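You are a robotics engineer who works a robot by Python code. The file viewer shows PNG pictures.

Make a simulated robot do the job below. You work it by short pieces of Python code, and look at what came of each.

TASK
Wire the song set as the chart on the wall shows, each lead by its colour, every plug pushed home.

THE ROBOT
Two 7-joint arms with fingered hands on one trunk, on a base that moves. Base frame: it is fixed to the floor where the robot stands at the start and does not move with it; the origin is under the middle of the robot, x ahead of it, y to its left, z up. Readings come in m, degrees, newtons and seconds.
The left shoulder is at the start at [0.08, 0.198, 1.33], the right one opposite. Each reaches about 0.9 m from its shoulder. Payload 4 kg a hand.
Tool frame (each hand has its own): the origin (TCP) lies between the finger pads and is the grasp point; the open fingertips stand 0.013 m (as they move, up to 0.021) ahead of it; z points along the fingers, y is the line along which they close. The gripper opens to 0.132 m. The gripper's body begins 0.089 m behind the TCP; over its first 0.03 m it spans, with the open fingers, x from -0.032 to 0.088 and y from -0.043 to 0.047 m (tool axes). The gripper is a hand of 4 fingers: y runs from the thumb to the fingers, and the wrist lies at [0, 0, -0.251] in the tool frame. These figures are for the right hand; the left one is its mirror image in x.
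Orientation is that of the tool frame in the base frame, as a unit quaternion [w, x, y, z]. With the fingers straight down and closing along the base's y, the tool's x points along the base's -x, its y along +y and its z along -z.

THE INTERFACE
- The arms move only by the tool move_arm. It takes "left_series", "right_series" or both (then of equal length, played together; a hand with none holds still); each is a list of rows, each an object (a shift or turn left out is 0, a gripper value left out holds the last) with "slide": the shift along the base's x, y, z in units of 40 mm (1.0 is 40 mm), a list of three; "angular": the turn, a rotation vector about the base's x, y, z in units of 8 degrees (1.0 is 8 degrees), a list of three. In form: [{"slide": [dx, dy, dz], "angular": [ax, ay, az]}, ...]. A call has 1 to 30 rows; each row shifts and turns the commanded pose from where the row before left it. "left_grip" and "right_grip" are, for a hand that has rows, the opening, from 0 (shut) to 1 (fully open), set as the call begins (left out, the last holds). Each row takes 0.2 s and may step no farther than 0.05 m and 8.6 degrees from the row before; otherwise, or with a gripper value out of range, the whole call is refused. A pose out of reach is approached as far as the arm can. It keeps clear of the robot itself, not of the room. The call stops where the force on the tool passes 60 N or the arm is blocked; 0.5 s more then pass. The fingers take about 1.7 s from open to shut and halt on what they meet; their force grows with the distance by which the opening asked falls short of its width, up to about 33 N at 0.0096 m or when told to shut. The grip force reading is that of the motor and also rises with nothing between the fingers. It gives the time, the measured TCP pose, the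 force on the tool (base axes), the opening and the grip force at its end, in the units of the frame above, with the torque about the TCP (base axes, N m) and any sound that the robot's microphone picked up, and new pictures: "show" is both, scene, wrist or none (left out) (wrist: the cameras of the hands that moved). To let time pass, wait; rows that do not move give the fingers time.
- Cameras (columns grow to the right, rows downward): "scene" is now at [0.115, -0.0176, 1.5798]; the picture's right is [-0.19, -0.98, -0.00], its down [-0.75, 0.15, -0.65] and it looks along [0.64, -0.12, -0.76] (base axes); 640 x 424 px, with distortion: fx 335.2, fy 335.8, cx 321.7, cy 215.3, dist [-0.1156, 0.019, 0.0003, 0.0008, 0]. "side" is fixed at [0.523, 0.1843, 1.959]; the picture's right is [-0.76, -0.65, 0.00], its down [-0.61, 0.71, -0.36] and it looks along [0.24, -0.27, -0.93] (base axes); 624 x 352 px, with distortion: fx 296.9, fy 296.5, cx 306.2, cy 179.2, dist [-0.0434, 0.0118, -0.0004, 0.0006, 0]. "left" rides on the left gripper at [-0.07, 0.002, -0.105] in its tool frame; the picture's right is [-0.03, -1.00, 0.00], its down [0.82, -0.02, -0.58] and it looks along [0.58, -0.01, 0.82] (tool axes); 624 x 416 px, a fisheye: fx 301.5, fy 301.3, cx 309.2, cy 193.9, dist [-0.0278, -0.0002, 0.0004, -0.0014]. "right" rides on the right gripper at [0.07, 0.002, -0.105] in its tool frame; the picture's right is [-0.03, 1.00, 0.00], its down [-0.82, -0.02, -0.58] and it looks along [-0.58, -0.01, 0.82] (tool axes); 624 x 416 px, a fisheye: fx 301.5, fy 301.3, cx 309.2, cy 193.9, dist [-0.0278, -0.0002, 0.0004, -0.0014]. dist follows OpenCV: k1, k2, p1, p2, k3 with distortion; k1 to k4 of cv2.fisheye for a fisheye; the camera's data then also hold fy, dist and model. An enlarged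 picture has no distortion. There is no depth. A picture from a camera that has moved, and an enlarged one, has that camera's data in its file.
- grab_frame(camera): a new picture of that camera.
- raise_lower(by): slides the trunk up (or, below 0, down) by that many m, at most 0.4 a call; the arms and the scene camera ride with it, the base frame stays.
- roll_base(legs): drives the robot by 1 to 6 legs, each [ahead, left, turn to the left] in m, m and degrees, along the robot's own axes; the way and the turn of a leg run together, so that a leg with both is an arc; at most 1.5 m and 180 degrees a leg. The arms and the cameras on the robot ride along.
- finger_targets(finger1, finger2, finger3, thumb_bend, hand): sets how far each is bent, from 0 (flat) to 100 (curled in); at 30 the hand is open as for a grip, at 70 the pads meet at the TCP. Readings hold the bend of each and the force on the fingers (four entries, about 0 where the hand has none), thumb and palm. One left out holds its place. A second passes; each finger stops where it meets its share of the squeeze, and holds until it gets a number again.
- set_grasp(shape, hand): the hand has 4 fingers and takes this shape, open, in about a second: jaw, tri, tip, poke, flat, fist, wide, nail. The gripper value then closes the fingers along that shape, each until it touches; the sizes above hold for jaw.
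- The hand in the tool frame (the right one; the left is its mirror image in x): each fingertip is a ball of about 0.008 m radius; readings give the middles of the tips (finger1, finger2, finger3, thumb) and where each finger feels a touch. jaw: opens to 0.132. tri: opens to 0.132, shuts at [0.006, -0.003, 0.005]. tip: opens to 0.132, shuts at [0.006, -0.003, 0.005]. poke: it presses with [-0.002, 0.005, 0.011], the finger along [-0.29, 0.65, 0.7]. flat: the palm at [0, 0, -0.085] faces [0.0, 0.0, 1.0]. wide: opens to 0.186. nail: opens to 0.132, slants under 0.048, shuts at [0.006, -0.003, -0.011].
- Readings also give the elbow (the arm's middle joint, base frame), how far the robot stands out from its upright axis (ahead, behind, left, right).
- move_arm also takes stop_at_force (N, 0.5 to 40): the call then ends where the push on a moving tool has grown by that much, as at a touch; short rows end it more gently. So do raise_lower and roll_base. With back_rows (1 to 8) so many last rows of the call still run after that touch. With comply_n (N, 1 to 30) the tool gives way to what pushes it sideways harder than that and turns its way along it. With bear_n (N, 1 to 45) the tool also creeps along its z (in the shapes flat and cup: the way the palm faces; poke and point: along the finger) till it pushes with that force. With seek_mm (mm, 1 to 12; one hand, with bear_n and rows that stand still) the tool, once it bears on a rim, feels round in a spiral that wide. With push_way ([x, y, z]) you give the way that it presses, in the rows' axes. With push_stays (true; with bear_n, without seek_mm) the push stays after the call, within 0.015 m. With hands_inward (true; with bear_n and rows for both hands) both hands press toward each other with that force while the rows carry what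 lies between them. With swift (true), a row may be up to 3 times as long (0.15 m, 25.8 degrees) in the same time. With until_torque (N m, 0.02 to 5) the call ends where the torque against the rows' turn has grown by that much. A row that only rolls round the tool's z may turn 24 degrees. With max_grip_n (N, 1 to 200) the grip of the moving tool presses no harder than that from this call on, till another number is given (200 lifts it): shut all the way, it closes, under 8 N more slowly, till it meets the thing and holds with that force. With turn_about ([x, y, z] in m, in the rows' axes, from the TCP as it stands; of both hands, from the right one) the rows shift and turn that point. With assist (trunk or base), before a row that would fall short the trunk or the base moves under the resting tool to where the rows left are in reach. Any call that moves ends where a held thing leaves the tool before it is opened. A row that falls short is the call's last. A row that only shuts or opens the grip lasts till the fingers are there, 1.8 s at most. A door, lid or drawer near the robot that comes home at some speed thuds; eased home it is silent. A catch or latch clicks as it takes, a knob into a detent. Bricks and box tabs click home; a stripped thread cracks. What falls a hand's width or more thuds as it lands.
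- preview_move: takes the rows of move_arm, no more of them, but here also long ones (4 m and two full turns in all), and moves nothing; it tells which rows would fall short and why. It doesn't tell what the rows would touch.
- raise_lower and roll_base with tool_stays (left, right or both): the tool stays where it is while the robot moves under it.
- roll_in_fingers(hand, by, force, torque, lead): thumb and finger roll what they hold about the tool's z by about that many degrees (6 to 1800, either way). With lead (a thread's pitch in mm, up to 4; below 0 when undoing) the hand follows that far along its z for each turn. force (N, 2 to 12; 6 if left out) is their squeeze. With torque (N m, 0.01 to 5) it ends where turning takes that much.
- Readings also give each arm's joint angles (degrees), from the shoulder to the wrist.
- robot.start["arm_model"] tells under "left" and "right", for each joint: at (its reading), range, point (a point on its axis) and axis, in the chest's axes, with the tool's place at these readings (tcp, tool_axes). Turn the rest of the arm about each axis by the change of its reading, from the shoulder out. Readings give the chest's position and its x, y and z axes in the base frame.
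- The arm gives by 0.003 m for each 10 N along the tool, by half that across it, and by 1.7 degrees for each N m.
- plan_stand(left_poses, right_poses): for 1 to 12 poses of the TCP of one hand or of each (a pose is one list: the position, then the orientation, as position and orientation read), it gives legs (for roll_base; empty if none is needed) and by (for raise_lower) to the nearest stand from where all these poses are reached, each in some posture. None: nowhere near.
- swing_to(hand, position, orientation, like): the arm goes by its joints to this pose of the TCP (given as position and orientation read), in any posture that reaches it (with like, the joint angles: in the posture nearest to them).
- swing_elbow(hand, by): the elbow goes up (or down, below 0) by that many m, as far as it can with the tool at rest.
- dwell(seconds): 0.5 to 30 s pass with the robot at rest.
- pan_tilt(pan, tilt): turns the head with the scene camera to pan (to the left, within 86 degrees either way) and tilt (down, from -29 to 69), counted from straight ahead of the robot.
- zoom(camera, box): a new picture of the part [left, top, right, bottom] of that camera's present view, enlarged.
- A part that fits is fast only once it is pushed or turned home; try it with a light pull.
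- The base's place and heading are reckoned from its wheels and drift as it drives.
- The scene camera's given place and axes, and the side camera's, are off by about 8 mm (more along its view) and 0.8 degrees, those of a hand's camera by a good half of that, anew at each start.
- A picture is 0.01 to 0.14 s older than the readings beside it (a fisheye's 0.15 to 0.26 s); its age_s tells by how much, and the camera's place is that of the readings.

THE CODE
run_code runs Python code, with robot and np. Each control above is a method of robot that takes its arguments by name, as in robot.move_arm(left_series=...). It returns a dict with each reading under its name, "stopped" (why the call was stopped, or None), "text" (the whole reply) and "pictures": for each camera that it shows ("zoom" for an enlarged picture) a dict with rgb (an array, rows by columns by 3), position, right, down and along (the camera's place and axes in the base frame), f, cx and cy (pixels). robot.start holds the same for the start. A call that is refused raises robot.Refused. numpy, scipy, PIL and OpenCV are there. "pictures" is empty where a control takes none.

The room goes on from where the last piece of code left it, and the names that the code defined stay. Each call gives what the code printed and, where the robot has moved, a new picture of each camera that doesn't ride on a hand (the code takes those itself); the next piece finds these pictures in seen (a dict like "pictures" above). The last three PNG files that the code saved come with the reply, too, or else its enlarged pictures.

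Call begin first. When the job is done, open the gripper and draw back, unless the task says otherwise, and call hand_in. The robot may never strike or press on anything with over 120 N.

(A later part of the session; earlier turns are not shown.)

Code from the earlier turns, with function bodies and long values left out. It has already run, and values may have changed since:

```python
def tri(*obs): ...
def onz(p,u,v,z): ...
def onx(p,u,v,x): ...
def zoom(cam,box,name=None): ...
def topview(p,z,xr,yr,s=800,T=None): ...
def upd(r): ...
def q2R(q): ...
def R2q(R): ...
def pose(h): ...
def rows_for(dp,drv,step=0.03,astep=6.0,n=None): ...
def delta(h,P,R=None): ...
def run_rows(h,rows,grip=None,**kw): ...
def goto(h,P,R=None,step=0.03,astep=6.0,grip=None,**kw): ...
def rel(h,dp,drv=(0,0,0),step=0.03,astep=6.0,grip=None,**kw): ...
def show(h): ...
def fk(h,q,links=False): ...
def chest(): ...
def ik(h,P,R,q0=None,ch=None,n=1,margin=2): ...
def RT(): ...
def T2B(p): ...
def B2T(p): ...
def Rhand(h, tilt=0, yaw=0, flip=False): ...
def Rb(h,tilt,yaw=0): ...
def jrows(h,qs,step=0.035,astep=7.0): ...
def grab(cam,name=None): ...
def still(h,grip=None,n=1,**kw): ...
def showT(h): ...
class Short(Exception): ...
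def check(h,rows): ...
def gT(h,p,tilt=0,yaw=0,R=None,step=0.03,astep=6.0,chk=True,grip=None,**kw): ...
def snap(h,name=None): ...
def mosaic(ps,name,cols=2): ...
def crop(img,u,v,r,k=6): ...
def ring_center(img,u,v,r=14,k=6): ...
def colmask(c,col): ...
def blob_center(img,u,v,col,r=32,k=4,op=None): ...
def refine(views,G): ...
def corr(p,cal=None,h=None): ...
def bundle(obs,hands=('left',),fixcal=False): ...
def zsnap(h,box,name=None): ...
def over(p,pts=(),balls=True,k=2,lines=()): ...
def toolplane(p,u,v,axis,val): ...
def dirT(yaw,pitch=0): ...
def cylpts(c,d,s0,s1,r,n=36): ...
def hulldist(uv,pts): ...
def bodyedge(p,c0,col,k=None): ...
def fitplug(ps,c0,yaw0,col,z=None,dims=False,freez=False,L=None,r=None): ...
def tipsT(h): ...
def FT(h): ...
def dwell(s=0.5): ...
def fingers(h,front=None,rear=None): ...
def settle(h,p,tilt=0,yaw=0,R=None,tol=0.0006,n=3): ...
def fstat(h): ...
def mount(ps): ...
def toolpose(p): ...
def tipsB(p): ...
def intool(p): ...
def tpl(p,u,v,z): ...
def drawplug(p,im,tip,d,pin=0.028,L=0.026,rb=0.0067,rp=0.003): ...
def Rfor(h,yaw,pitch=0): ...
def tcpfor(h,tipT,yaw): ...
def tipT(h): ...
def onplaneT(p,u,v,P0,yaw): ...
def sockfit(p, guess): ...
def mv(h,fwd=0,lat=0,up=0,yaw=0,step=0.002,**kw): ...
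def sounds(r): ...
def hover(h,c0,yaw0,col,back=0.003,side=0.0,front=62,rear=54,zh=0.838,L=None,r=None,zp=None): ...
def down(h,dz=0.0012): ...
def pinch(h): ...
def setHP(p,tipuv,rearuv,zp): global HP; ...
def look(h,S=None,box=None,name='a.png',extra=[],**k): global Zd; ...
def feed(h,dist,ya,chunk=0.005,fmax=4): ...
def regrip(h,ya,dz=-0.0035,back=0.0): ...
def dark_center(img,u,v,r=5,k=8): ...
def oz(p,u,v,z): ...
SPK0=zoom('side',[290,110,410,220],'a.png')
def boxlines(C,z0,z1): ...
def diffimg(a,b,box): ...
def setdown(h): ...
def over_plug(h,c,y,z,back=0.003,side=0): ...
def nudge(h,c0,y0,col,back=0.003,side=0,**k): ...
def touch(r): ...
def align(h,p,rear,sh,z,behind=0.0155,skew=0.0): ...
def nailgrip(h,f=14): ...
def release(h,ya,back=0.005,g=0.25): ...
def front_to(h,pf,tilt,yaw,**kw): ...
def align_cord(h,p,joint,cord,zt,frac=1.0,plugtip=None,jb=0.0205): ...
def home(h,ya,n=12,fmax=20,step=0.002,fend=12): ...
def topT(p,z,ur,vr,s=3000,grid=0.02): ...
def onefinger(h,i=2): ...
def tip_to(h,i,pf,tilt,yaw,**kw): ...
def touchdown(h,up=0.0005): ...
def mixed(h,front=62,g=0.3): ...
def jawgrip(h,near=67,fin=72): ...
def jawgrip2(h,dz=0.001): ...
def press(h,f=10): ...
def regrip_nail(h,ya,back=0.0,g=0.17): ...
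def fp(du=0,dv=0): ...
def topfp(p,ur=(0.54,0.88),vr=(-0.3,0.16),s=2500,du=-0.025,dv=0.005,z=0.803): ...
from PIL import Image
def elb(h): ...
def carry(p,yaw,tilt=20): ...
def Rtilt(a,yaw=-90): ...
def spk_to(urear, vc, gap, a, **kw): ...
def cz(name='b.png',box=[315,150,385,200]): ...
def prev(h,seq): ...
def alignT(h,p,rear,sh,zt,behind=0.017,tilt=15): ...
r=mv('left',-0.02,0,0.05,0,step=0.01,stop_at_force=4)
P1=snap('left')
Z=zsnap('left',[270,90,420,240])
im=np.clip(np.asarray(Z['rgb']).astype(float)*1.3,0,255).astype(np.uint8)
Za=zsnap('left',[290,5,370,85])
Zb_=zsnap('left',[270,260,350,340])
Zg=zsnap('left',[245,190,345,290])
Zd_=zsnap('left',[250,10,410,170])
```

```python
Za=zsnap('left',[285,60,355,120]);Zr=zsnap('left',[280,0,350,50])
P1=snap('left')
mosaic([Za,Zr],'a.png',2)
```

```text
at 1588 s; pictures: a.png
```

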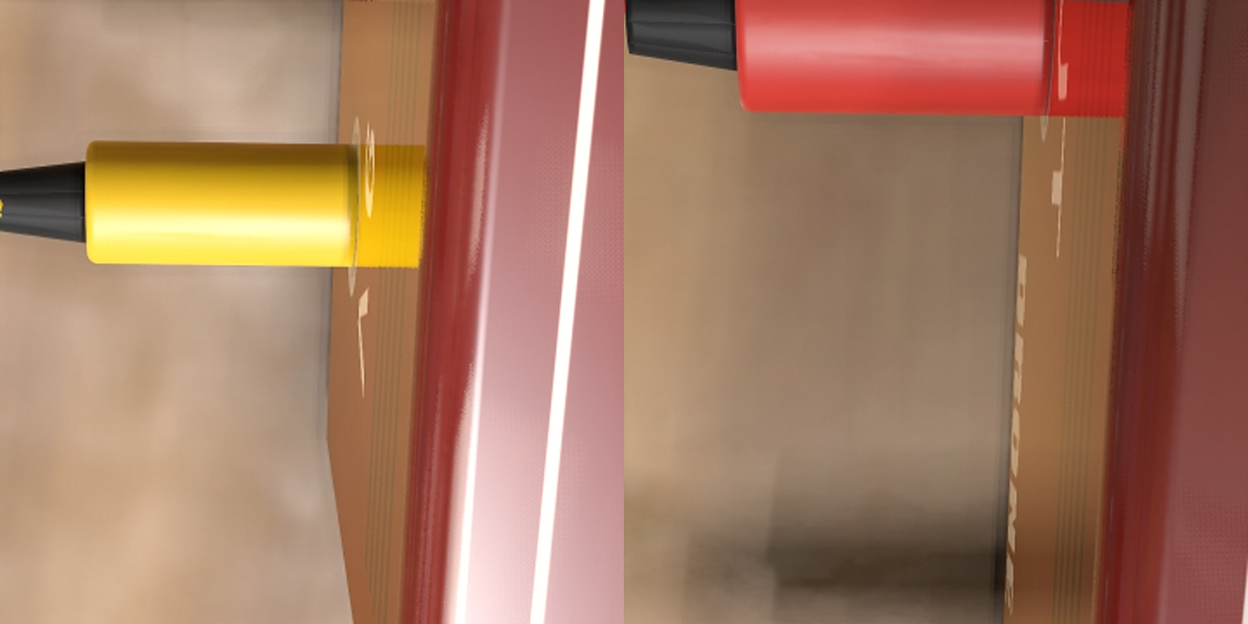

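```python
gT('left',[0.74,0.31,1.03],8,-45,step=0.025,astep=6,stop_at_force=6)
gT('left',[0.60,0.34,1.04],20,0,step=0.025,astep=6,stop_at_force=6,grip=1.0)
try: gT('right',[0.61,-0.22,1.04],20,10,step=0.02,astep=5,stop_at_force=6,grip=1.0)
except Exception as e: print('ERR',repr(e)[:500]);still('right',1.0,n=6)
showT('left');showT('right')
r=upd(robot.roll_base(legs=[[-0.15,0,0]]));print(r['stopped']);sounds(r)
r=upd(robot.dwell(seconds=3));sounds(r);print(FT('left'),FT('right'))
Zs=zoom('side',[290,110,410,220]);mosaic([SPK0,Zs],'b.png',2)
z1=zoom('scene',[170,0,500,350],'c.png')
```

```text
left pT [0.6008 0.3397 1.0386] zT [ 0.3485  0.0064 -0.9373] xT [ 0.9373 -0.0002  0.3486] FT [0.3 0.6 0. ] w 0.1319 q [7.1, -39.9, 50.5, 126.0, 114.1, 157.4, 16.5] chest 1.365
right pT [ 0.6116 -0.2208  1.041 ] zT [ 0.3417  0.0607 -0.9379] xT [-0.9226 -0.1686 -0.347 ] FT [ 0.3  0.3 -0.3] w 0.1309 q [36.8, -37.6, 65.4, 103.8, 127.6, 158.2, -16.9] chest 1.365
None
[-0.   0.5 -0.6] [ 0.1  1.1 -0.5]
at 1608 s; pictures: scene, side, b.png, c.png
```

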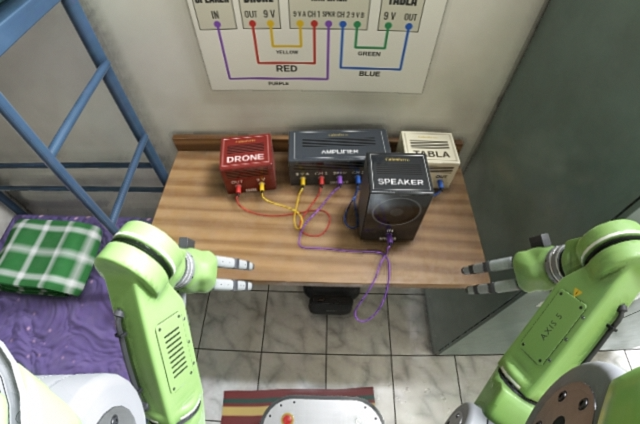

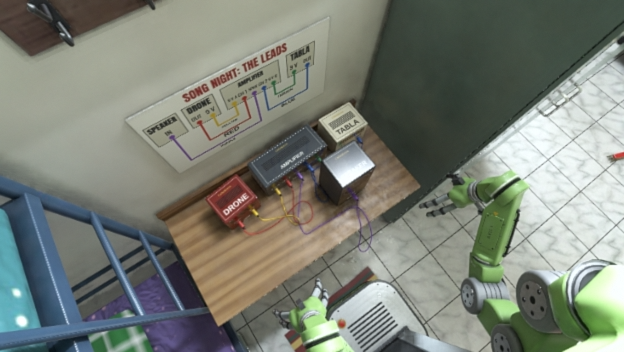

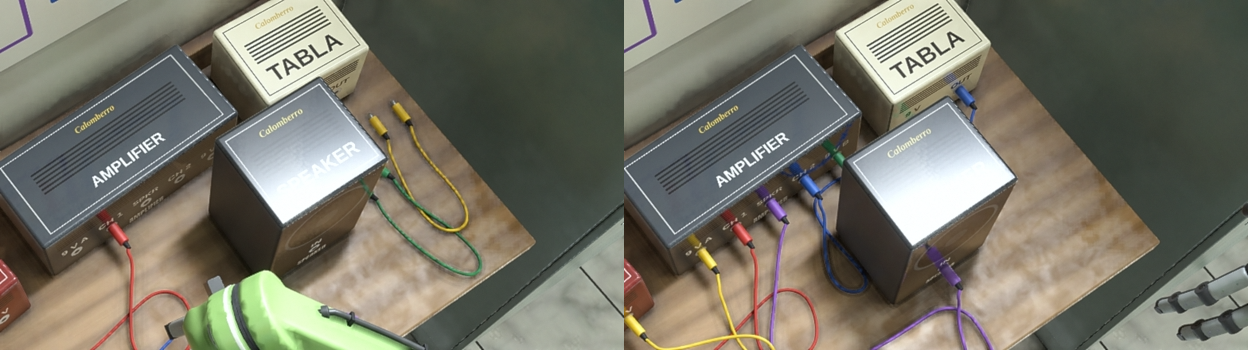

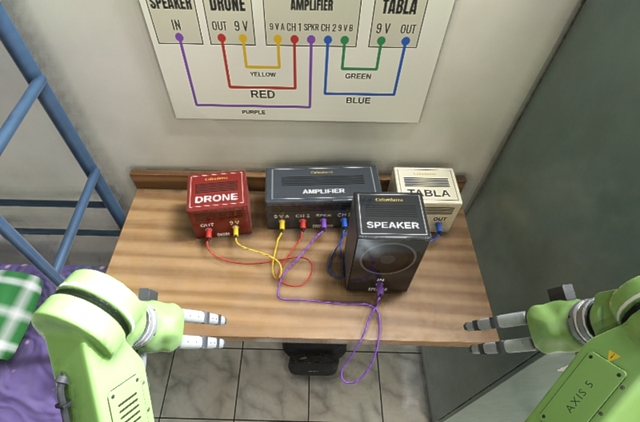

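Request:
hand_in()

```text
Handed in.
```

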